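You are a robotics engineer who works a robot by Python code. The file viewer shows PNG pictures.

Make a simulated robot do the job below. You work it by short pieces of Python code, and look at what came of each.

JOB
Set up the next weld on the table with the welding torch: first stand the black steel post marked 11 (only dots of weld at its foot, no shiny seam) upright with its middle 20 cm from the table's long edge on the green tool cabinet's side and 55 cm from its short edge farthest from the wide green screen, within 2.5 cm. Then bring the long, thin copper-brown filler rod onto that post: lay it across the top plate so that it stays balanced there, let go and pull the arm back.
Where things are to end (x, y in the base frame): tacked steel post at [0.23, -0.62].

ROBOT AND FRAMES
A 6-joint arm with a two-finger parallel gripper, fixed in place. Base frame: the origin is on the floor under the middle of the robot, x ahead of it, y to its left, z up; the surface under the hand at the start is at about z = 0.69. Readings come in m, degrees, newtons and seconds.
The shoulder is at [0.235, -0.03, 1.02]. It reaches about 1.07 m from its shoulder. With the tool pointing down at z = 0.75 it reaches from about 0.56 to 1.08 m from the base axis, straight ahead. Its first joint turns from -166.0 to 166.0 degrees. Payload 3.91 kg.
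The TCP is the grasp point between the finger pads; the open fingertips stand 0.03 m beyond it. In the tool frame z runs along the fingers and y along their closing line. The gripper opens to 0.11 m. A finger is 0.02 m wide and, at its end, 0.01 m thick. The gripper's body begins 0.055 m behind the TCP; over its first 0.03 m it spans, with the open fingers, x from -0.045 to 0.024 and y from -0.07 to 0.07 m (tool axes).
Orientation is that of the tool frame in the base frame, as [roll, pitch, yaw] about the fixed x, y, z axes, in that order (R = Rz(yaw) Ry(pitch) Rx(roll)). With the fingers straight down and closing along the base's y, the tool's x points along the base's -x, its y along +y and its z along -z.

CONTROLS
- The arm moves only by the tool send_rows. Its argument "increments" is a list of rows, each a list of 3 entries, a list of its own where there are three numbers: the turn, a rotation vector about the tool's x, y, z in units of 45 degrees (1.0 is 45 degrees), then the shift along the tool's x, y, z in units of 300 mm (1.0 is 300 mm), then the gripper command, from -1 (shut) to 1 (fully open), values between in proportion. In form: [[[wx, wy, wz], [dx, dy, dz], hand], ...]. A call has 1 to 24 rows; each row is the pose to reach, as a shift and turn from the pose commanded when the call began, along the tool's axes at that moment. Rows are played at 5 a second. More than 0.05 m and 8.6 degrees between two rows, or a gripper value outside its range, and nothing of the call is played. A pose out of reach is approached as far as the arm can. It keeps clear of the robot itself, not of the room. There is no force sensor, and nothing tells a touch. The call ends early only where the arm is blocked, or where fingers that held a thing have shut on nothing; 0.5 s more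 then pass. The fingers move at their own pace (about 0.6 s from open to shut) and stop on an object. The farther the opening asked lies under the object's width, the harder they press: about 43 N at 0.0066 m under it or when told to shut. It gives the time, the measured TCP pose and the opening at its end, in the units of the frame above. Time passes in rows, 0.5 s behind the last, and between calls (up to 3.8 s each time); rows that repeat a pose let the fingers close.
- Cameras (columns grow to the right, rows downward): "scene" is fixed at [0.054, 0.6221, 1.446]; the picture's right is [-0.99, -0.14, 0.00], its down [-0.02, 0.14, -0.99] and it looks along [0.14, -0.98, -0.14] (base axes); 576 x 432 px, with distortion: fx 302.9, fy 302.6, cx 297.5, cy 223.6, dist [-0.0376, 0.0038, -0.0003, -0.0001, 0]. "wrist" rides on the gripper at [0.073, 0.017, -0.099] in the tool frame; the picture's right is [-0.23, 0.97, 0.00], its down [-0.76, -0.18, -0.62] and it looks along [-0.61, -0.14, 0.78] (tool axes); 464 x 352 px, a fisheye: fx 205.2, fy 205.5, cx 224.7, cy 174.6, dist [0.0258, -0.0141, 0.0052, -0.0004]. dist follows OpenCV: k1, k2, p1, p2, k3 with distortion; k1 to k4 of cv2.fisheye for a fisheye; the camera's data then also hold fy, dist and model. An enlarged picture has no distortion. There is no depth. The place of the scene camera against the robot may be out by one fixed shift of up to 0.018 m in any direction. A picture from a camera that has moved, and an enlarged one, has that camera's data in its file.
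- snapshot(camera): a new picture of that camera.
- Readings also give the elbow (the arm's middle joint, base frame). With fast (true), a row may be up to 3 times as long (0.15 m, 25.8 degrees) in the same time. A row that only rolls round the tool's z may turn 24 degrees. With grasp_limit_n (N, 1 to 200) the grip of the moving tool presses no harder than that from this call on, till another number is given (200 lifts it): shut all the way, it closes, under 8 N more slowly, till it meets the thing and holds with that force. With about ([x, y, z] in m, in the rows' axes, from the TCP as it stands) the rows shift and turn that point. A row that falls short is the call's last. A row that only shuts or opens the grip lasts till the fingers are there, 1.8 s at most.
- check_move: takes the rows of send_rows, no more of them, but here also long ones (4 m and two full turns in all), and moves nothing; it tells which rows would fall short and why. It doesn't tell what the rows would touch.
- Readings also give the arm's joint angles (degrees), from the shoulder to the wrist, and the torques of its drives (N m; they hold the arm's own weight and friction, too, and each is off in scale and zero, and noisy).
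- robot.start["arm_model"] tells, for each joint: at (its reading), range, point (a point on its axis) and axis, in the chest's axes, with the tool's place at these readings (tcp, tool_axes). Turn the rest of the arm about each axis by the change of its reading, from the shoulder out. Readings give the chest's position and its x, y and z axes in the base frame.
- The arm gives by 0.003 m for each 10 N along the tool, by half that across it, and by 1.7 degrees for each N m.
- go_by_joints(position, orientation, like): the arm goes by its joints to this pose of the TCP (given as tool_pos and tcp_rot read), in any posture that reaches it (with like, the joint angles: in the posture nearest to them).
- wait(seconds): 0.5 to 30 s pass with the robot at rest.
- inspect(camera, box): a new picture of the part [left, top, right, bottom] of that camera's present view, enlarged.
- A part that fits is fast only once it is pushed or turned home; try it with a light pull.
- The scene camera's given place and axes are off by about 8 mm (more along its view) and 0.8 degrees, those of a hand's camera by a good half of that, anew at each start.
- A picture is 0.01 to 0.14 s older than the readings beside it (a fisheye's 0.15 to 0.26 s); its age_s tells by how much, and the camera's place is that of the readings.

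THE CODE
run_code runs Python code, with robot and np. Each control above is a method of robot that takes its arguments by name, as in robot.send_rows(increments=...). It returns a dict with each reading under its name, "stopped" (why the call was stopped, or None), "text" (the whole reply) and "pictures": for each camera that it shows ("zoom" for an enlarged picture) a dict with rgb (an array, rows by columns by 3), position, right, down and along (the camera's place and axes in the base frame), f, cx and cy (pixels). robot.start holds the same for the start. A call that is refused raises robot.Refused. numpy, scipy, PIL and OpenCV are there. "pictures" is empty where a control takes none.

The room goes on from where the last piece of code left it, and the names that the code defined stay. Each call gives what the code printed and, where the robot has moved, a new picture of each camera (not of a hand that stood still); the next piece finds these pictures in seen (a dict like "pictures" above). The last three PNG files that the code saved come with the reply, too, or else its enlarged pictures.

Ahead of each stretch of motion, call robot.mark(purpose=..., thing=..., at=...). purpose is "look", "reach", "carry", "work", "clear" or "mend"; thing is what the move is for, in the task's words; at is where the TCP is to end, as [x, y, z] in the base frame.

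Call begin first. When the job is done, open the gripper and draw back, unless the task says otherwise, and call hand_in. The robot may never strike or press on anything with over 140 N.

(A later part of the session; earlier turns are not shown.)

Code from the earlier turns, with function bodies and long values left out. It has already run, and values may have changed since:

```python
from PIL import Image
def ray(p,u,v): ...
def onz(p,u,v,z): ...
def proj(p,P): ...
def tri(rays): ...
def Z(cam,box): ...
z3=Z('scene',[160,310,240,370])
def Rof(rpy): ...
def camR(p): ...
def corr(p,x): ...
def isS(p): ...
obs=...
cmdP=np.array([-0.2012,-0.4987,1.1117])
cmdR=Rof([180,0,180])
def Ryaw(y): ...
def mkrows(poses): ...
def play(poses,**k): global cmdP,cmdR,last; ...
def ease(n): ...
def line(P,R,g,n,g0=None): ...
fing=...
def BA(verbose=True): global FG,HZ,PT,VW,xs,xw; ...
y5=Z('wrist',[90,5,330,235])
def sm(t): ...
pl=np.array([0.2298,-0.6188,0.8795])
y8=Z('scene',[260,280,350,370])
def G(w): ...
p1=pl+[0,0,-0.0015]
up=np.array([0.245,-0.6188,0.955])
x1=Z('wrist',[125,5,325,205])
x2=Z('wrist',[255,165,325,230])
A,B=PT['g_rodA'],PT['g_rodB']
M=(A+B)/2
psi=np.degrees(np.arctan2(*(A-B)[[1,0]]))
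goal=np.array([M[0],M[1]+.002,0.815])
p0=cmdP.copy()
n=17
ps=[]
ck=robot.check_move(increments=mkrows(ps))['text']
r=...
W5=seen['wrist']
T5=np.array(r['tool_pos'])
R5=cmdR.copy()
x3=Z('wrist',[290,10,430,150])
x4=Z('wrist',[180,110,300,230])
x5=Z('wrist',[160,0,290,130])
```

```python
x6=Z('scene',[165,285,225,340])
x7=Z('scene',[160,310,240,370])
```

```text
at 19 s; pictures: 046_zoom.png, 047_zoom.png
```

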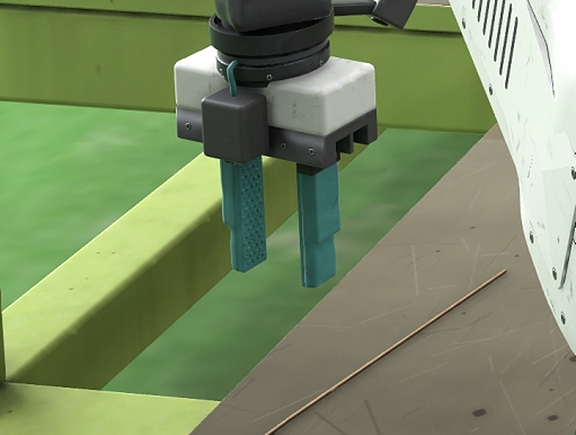

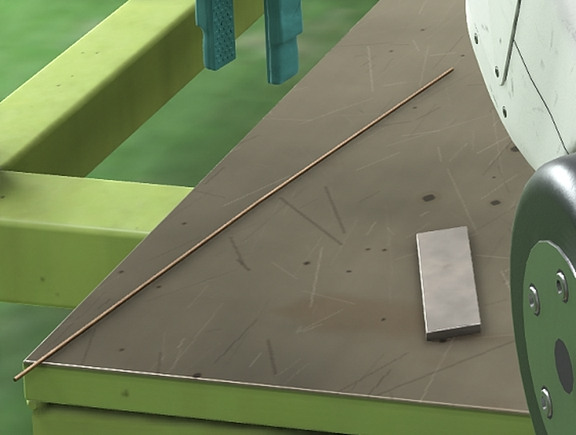

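```python
obs.update({'g_s1':[(z3,429,198,1),(x3,100,303,1)],'g_s2':[(z3,495,203,1),(x3,173,258,1)],'g_s3':[(z3,516,149,1),(x3,150,96,1)],
'g_s4':[(z3,184,223,1),(x4,136,113,1)],'g_s5':[(z3,121,271,1),(x4,191,252,1)],'g_s6':[(z3,159,286,1),(x4,284,243,1)],'g_s7':[(z3,306,263,1),(x5,432,444,1)],
'g_s8':[(z3,384,250,1),(x3,108,390,1),(x2,132,324,1.5)],'g_s9':[(z3,367,249,1),(x3,95,397,1),(x2,136,339,1.5)],'g_s10':[(z3,348,271,1),(x3,99,423,1),(x2,193,332,1.5)],
'g_s13':[(z3,383,319,1),(x3,150,442,1),(x2,297,252,1.5)],'g_s12':[(x3,295,396,1),(x2,326,39,1.5)],
'tNa':[(x1,333,380,1.5)],'tNb':[(x1,315,64,1),(y8,329,146,1.5)],'tNc':[(x1,82,139,1),(y8,337,108,1.5)],'tNd':[(x1,191,408,1)]})
obs['g_c2']+=[(x4,272,405,2)]
obs.pop('g_rodA');obs['rodA']=[(z3,14,379,2),(x4,306,430,2)]
obs['t11b']+=[(y5,405,121,1)];obs['t11c']+=[(y5,88,216,1)]
o=(0.0209-0.055)/.01
fing+=[(x6,244,272,3,T5,R5,(-1,-1,o)),(x6,266,259,3,T5,R5,(1,-1,o)),(x6,303,287,3,T5,R5,(-1,1,o)),
 (x4,72,122,6,T5,R5,(1,-1,o)),(x4,103,208,6,T5,R5,(-1,-1,o)),(x4,313,68,6,T5,R5,(1,1,o))]
BA(['rod','tN','g_c'])
pts=[onz(corr(p,xw),u,v,HZ[0]+.0015) for p,u,v in [(x5,169,0),(x5,217,234),(x5,265,463),(x4,202,0),(x4,306,430)]]
print(np.array(pts))
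# rod width
im=x5['rgb'].astype(float)
for v in (60,150,250): 
    u=int(169+v*96/463);print(np.round(im[v,u-8:u+9,0]-im[v,u-8:u+9,2]))
print(x5['f'])
```

```text
cost 43.94234307872388 116 views 5 
scene [-0.0079  0.0044 -0.0066 -0.0092  0.0005 -0.0085] 
wrist [-0.0044 -0.0002  0.0093  0.0004 -0.0084  0.0068] [0.0007 0.0011 0.0014 0.0017 0.002  0.0025] 
h [0.6908 0.6963 0.8904] [0.0017 0.0018 0.0017] fg [0.0098 0.0558 0.0288] [0.0003 0.0004 0.0016]
[('prior8', 1.9)]
g_corner [-0.4074 -0.4246  0.6908] [0.0015 0.0021 0.0017]
g_c2 [ 0.775  -0.427   0.6907] [0.001  0.0012 0.0017]
g_rodB [ 0.6675 -0.8145  0.6908] [0.0022 0.0033 0.0017]
tNa [ 0.2917 -0.5764  0.8904] [0.0014 0.0011 0.0017]
tNb [ 0.1626 -0.5756  0.8904] [0.0008 0.0009 0.0017]
tNc [ 0.1619 -0.6594  0.8904] [0.0008 0.001  0.0017]
tNd [ 0.2921 -0.6604  0.8904] [0.0012 0.001  0.0017]
rodA [ 0.7677 -0.4062  0.6923] [0.001  0.0012 0.0019]
[[ 0.6925 -0.7189  0.6923]
 [ 0.707  -0.664   0.6923]
 [ 0.7298 -0.5757  0.6923]
 [ 0.7232 -0.6028  0.6923]
 [ 0.7682 -0.4052  0.6923]]
[34. 34. 37. 44. 55. 65. 69. 67. 59. 46. 36. 31. 32. 34. 35. 35. 34.]
[32. 33. 36. 47. 58. 66. 66. 59. 47. 35. 28. 27. 28. 28. 28. 29. 29.]
[23. 24. 27. 36. 49. 62. 64. 58. 46. 34. 26. 20. 19. 19. 20. 20. 20.]
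490.0
at 19 s; pictures: none, as the robot has not moved
```

```python
print(np.array(W5['position'])-R5@[.073,.017,-.099],r['joint angles'])
rp=np.array([0.7220,-0.6085,0.7197])
robot.mark(purpose='reach',thing='copper-brown filler rod',at=list(rp))
r=play(line(rp,Ryaw(75.8),G(.024),8,g0=G(.04)))
T6=np.array(r['tool_pos']);R6=cmdR.copy()
w1=Z('wrist',[180,95,290,205])
w2=Z('scene',[182,320,218,350])
print(np.array(w1['position'])-R6@[.073,.017,-.099])
```

```text
[ 0.723  -0.6102  0.8128] [49.9, 56.0, 0.0, 68.2, -0.2, 55.7, -125.8]
time: 21.3
tool_pos: [0.7221, -0.6083, 0.7201]
tcp_rot: [179.9, -0.1, -104.0]
opening: 0.0245
joint angles: [49.9, 63.5, 0.0, 67.4, -0.2, 49.2, -125.8]
joint torques: [-0.51, -26.17, 0.39, -8.99, -0.1, -0.39, -0.27]
elbow: [0.4951, -0.3399, 1.1752]
joints allow a turn about the tool's z of: [290.0, -40.0]
chest position: [0.2353, -0.0002, 1.0203]
chest axes: [[1.0, 0.0, 0.0], [0.0, 1.0, 0.0], [0.0, 0.0, 1.0]]
cmd [ 0.722  -0.6085  0.7197] stopped None
[ 0.7214 -0.608   0.7196]
at 21 s; pictures: scene, wrist, 049_zoom.png, 050_zoom.png
```

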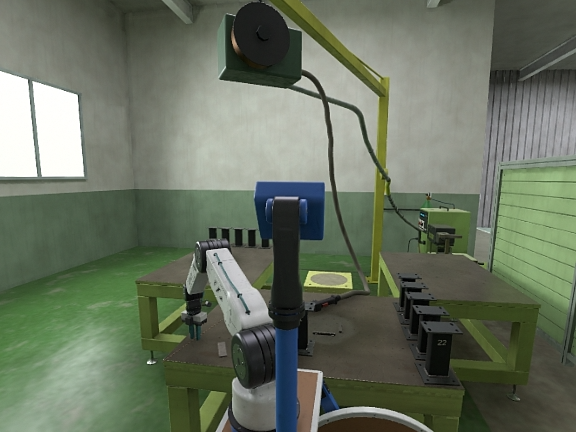

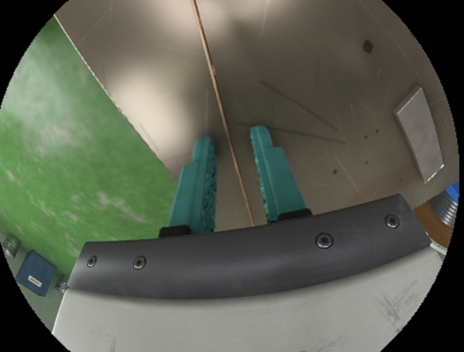

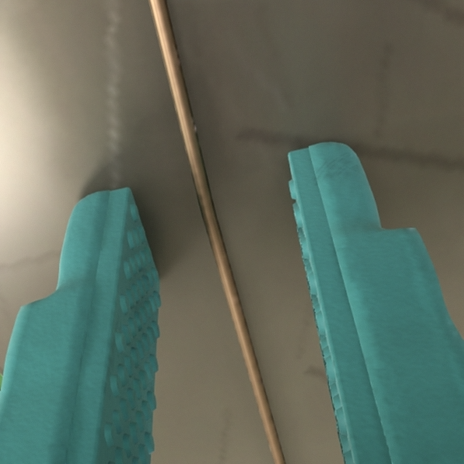

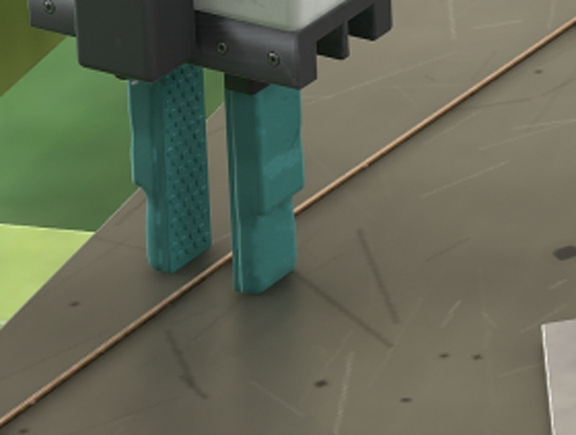

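```python
def big(p,box,k,name):
    im=Image.fromarray(p['rgb']).crop(box);im=im.resize((im.width*k,im.height*k),Image.BICUBIC);im.save(name)
big(w2,(130,220,310,330),5,'a.png')
cw,cs=corr(w1,xw),corr(w2,xs)
print(tri([ray(cw,129,187),ray(cs,211,250)]),tri([ray(cw,160,279),ray(cs,171,273)]))
w3=Z('wrist',[310,110,400,190])
Image.fromarray(w3['rgb']).save('b.png')
o,d1=ray(cw,188,130);_,d2=ray(cw,247,350);nn=np.cross(d1,d2)
for uv in [(140,320),(199,279),(232,256),(310,203)]:
    o2,d=ray(cs,*uv);print(o2+d*((o-o2)@nn)/(d@nn))
```

```text
(array([ 0.7313, -0.6202,  0.6902]), [np.float64(0.0004422366313251065), np.float64(0.0004422366313250629)]) (array([ 0.7356, -0.6021,  0.6915]), [np.float64(2.182539438123402e-05), np.float64(2.1825394381419288e-05)])
[ 0.7305 -0.5719  0.6926]
[ 0.7241 -0.599   0.6922]
[ 0.7204 -0.6146  0.692 ]
[ 0.7114 -0.6529  0.691 ]
at 21 s; pictures: a.png, b.png
```

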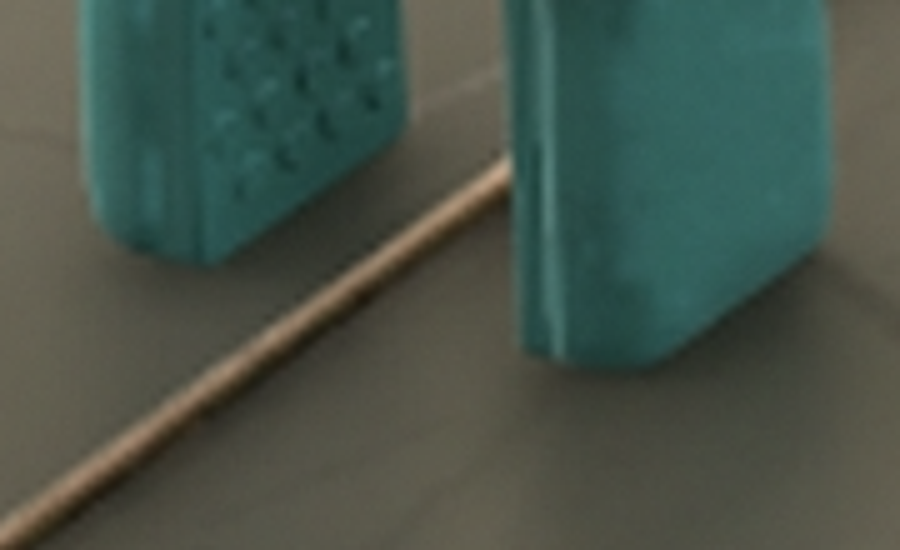

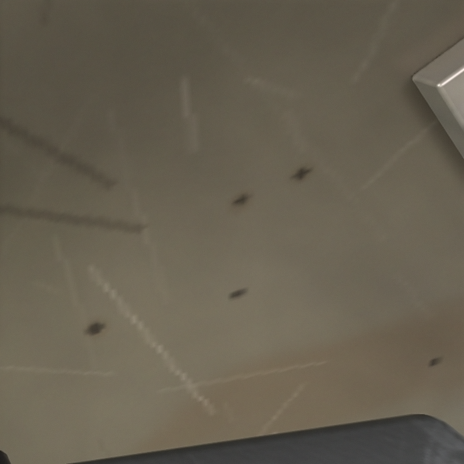

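```python
rp2=rp+[0.0008,-0.0002,-0.0003]
r=play([(rp2,cmdR,G(.016)),(rp2,cmdR,-1)])
T7=np.array(r['tool_pos'])
w4=Z('wrist',[180,95,290,205])
w5=Z('scene',[182,320,218,350])
```

```text
time: 22.5
tool_pos: [0.7213, -0.6091, 0.7195]
tcp_rot: [180.0, 0.0, -104.1]
opening: 0.0026
joint angles: [49.9, 63.5, 0.0, 67.3, 0.0, 49.2, -125.9]
joint torques: [-0.6, -25.49, 0.13, -8.75, -0.5, -0.12, -0.27]
elbow: [0.4951, -0.3399, 1.1752]
joints allow a turn about the tool's z of: [290.0, -40.0]
chest position: [0.2354, -0.0002, 1.0203]
chest axes: [[1.0, 0.0001, -0.0001], [-0.0001, 1.0, 0.0001], [0.0001, -0.0001, 1.0]]
cmd [ 0.7228 -0.6087  0.7194] stopped None
at 23 s; pictures: scene, wrist, 054_zoom.png, 055_zoom.png
```

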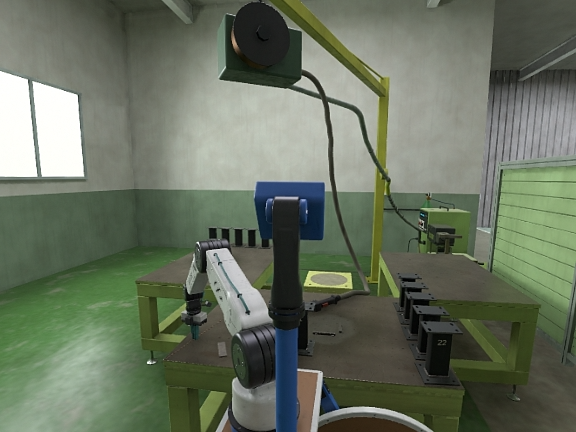

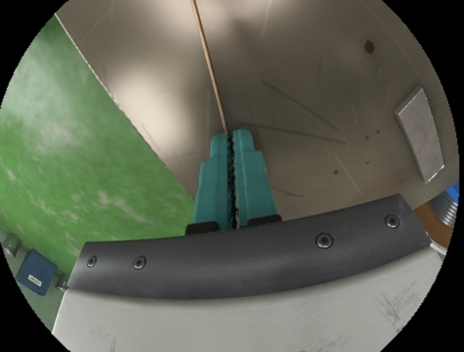

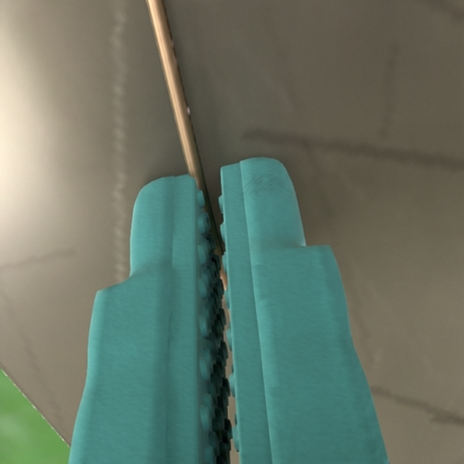

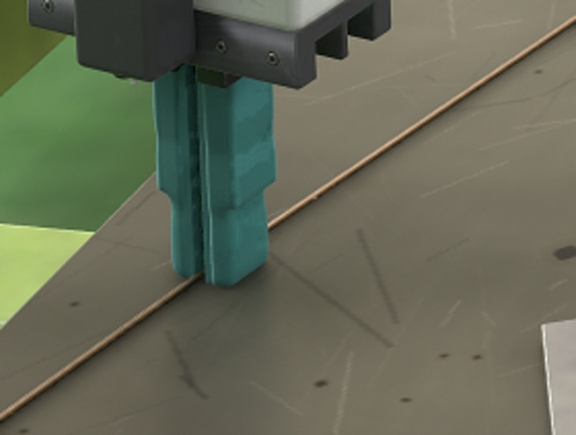

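```python
PC=np.mean([PT['tN'+k] for k in 'abcd'],0);print(PC)
robot.mark(purpose='carry',thing='copper-brown filler rod',at=[0.228,-0.618,0.92])
r=play(line(rp2+[-0.01,0,0.10],cmdR,-1,6))
T8=np.array(r['tool_pos']);R8=cmdR.copy()
w6=Z('scene',[155,290,240,355])
w7=Z('wrist',[180,95,290,205])
```

```text
[ 0.2271 -0.618   0.8904]
time: 24.1
tool_pos: [0.7128, -0.6092, 0.8197]
tcp_rot: [180.0, 0.0, -104.1]
opening: 0.0026
joint angles: [50.5, 54.5, 0.0, 70.3, -0.1, 55.2, -126.5]
joint torques: [-0.66, -25.48, -0.1, -10.06, -0.46, -0.25, -0.34]
elbow: [0.4713, -0.3205, 1.2363]
joints allow a turn about the tool's z of: [290.0, -40.0]
chest position: [0.2354, -0.0002, 1.0203]
chest axes: [[1.0, 0.0, -0.0001], [0.0, 1.0, 0.0001], [0.0001, -0.0001, 1.0]]
cmd [ 0.7128 -0.6087  0.8194] stopped None
at 24 s; pictures: scene, wrist, 058_zoom.png, 059_zoom.png
```

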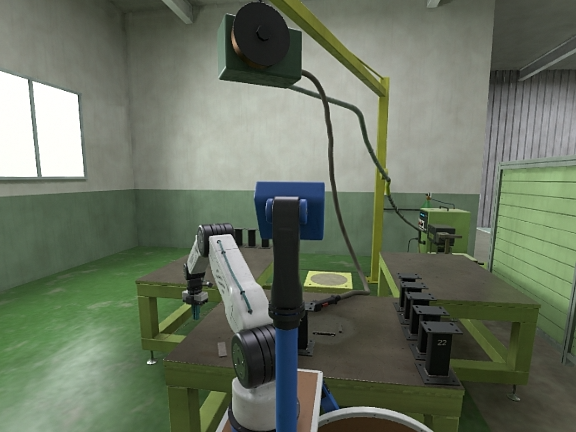

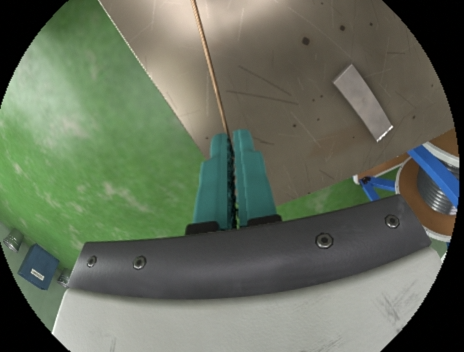

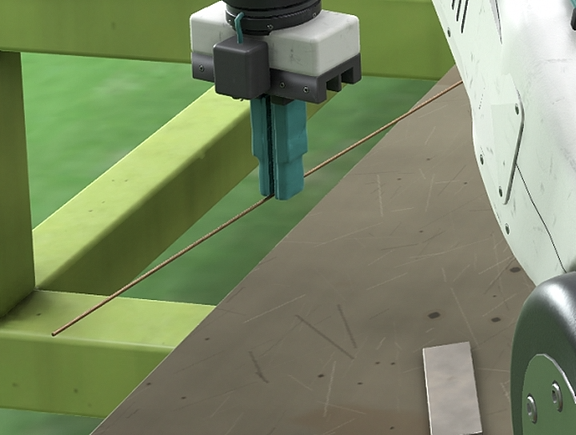

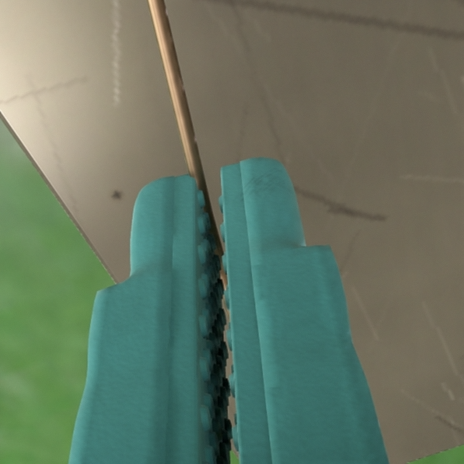

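```python
for uv in [(53,335),(462,82)]:
    q=onz(corr(w6,xs),*uv,0.7922);print(q,R8.T@(q-T8))
goal=np.array([0.2283,-0.6180,0.9203]);p0=cmdP.copy();zt_=0.975;n=24
ps=[]
for i in range(1,n+1):
    a=sm((i-1)/18);u=sm(i/9);d=sm((i-16)/8)
    ps.append((np.r_[p0[:2]+(goal[:2]-p0[:2])*a,p0[2]+(zt_-p0[2])*u+(goal[2]-zt_)*d],Ryaw(75.8*(1-a)),-1))
for P,R,g in ps[3:12:2]: print(P,P+R@[.21,0,.03])
ck=robot.check_move(increments=mkrows(ps))['text'];print(ck)
if 'every row' in ck:
    r=play(ps)
    T9=np.array(r['tool_pos'])
    v1=Z('wrist',[100,0,330,230])
    v2=Z('scene',[295,295,360,340])
    v3=Z('wrist',[180,95,290,205])
```

```text
[ 0.759  -0.4062  0.7922] [-0.2081  0.005   0.0275]
[ 0.6582 -0.8095  0.7922] [0.2076 0.0038 0.0275]
[ 0.6769 -0.6094  0.8843] [ 0.6057 -0.807   0.8543]
[ 0.6214 -0.6105  0.9347] [ 0.5212 -0.795   0.9047]
[ 0.55   -0.6118  0.9697] [ 0.4159 -0.7735  0.9397]
[ 0.4706 -0.6134  0.975 ] [ 0.3048 -0.7423  0.945 ]
[ 0.3911 -0.6149  0.975 ] [ 0.2015 -0.7052  0.945 ]
every row is in reach
time: 29.3
tool_pos: [0.228, -0.6185, 0.92]
tcp_rot: [-179.9, -0.3, 179.9]
opening: 0.0026
joint angles: [90.6, 28.0, 0.0, 103.6, -0.2, 48.2, -90.4]
joint torques: [-0.67, -19.61, 0.46, -8.71, -0.22, -0.14, -0.22]
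elbow: [0.2349, -0.2662, 1.3797]
joints allow a turn about the tool's z of: [260.0, -80.0]
chest position: [0.2354, -0.0002, 1.0203]
chest axes: [[1.0, 0.0, -0.0001], [0.0, 1.0, 0.0001], [0.0001, -0.0001, 1.0]]
cmd [ 0.2283 -0.618   0.9203] stopped None
at 29 s; pictures: scene, wrist, 063_zoom.png, 064_zoom.png, 065_zoom.png
```

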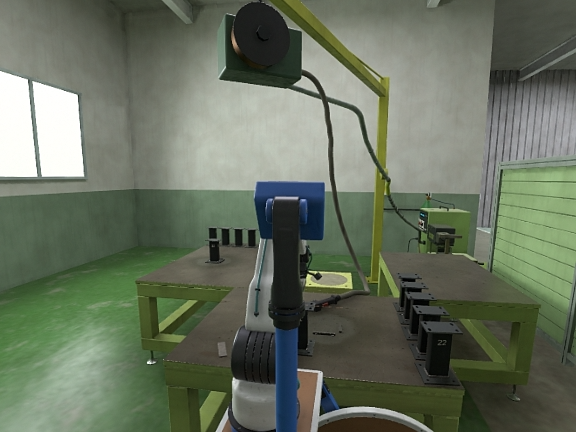

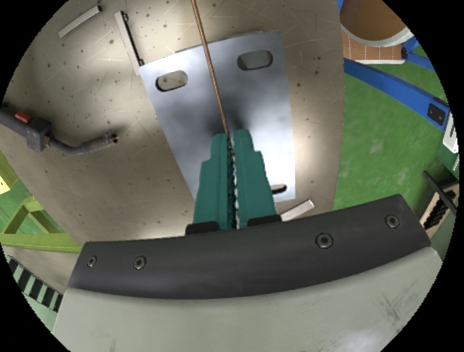

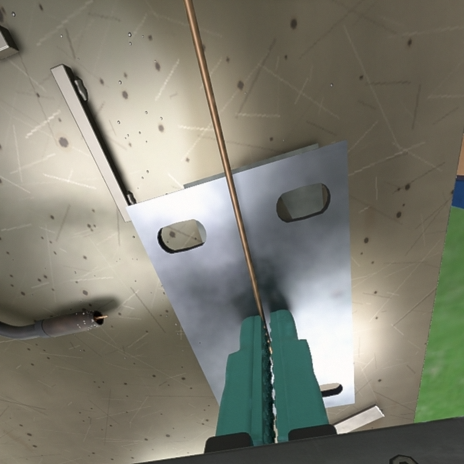

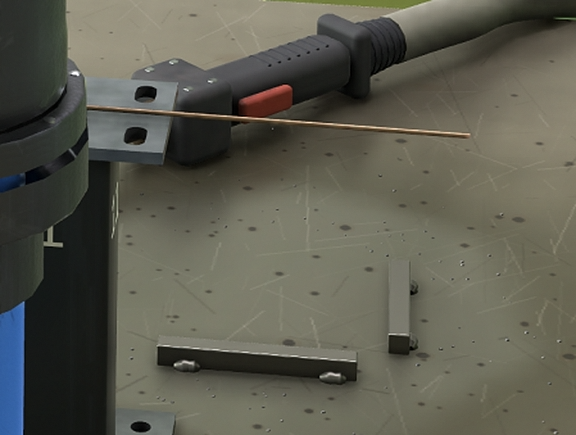

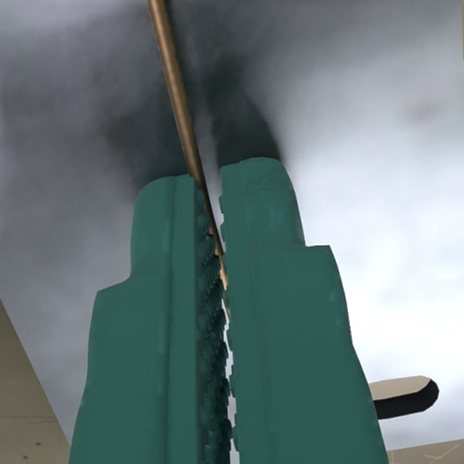

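```python
cw,cs=corr(v1,xw),corr(v2,xs)
print(tri([ray(cw,127,207),ray(cs,178,82)]),tri([ray(cw,347,141),ray(cs,164,154)]))
o,d1=ray(cw,189,0);_,d2=ray(cw,260,305);nn=np.cross(d1,d2)
for uv in [(100,109),(171,114),(250,119.5)]:
    o2,d=ray(cs,*uv);print(o2+d*((o-o2)@nn)/(d@nn))
print(onz(cs,470,135,.892))
im=v2['rgb'].astype(float)
for u in (100,160): print(np.round(im[102:122,u,0]-im[102:122,u,2]))
```

```text
(array([ 0.1623, -0.659 ,  0.8913]), [np.float64(4.89771942499383e-05), np.float64(4.8977194249983986e-05)]) (array([ 0.1623, -0.5763,  0.8899]), [np.float64(0.00037392830831540016), np.float64(0.0003739283083154545)])
[ 0.1977 -0.6185  0.8918]
[ 0.1623 -0.6177  0.892 ]
[ 0.1232 -0.6169  0.8924]
[ 0.0163 -0.6171  0.892 ]
[-6. -6. -3.  7. 25. 37. 33. 21.  9.  1. -3. -5. -5. -5. -6. -5. -5. -5.
 -4. -4.]
[-7. -7. -6. -6. -5. -6. -5.  5. 26. 43. 42. 31. 17.  6. -1. -4. -4. -5.
 -5. -6.]
at 29 s; pictures: none, as the robot has not moved
```

```python
p1=cmdP+[0,0,-0.0003];end=np.array([0.17,-0.49,1.12])
ps=[(p1,cmdR,G(.006)),(p1,cmdR,G(.016)),(p1,cmdR,G(.034))]
n=14
for i in range(1,n+1):
    u=sm(i/n);a=sm((i-4)/(n-4))
    ps.append((np.r_[p1[:2]+(end[:2]-p1[:2])*a,p1[2]+(end[2]-p1[2])*u],cmdR,G(.034)+(1-G(.034))*u))
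ck=robot.check_move(increments=mkrows(ps))['text'];print(ck)
if 'every row' in ck:
    robot.mark(purpose='clear',thing='copper-brown filler rod',at=list(end))
    r=play(ps)
    u1=Z('wrist',[60,0,260,200])
    u2=Z('scene',[295,295,360,340])
```

```text
every row is in reach
time: 33.3
tool_pos: [0.1688, -0.4902, 1.1189]
tcp_rot: [-179.9, -0.2, 180.0]
opening: 0.1089
joint angles: [98.2, 1.1, 0.0, 111.1, -0.1, 67.7, -98.1]
joint torques: [-0.86, -10.54, 0.47, -11.5, -0.48, -0.22, -0.25]
elbow: [0.2281, -0.078, 1.4517]
joints allow a turn about the tool's z of: [270.0, -70.0]
chest position: [0.2354, -0.0001, 1.0203]
chest axes: [[1.0, 0.0, -0.0001], [0.0, 1.0, 0.0], [0.0001, 0.0, 1.0]]
cmd [ 0.17 -0.49  1.12] stopped None
at 33 s; pictures: scene, wrist, 069_zoom.png, 070_zoom.png
```

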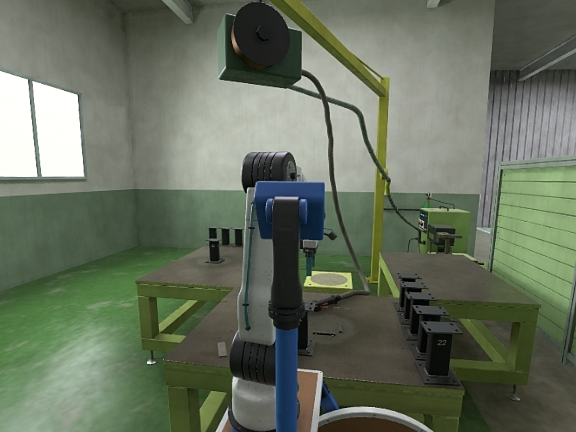

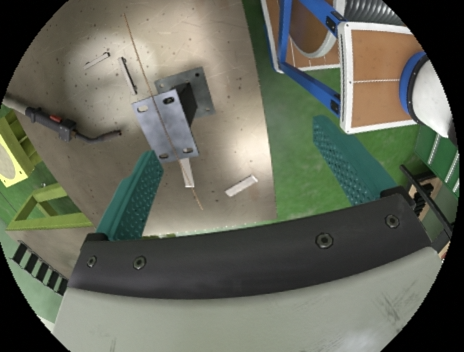

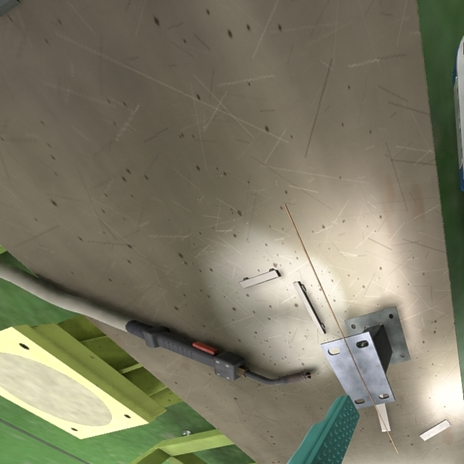

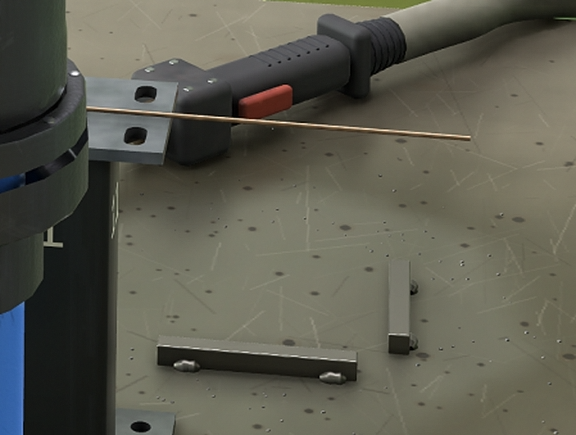

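```python
u3=Z('wrist',[115,55,225,175])
u4=Z('scene',[295,295,360,340])
for p in (u2,u4):
    im=p['rgb'].astype(float);print([int(np.argmax(im[100:145,u,0]-im[100:145,u,2]))+100 for u in (100,160,400,460)])
c=corr(u1,xw)
top=[onz(c,*p,HZ[2]) for p in [(320,345),(369,332),(395,399),(356,409)]];print('post',np.mean(top,0))
a,b=onz(c,286,205,.892),onz(c,398,454,.892);print('rod',a,b,(a+b)/2)
print('near edge',onz(c,419,0,HZ[0]),onz(c,455,400,HZ[0]),'corner',PT['g_c2'])
```

```text
[109, 113, 132, 136]
[109, 113, 132, 136]
post [ 0.2249 -0.6141  0.8904]
rod [ 0.0139 -0.6095  0.892 ] [ 0.4377 -0.6133  0.892 ] [ 0.2258 -0.6114  0.892 ]
near edge [-0.1534 -0.4165  0.6908] [ 0.4516 -0.4487  0.6908] corner [ 0.775  -0.427   0.6907]
at 33 s; pictures: 072_zoom.png, 073_zoom.png
```

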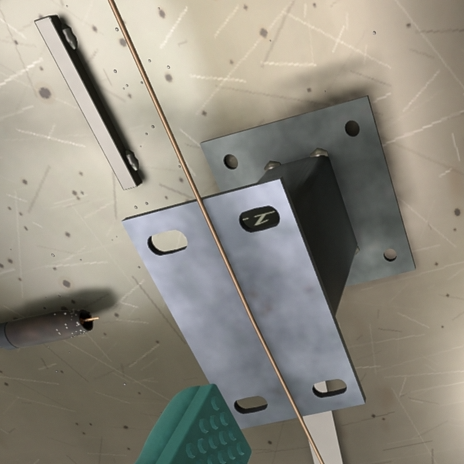

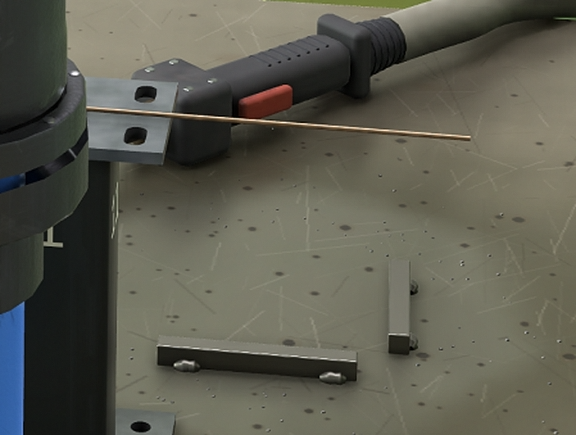

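Request:
hand_in()

```text
Handed in.
```

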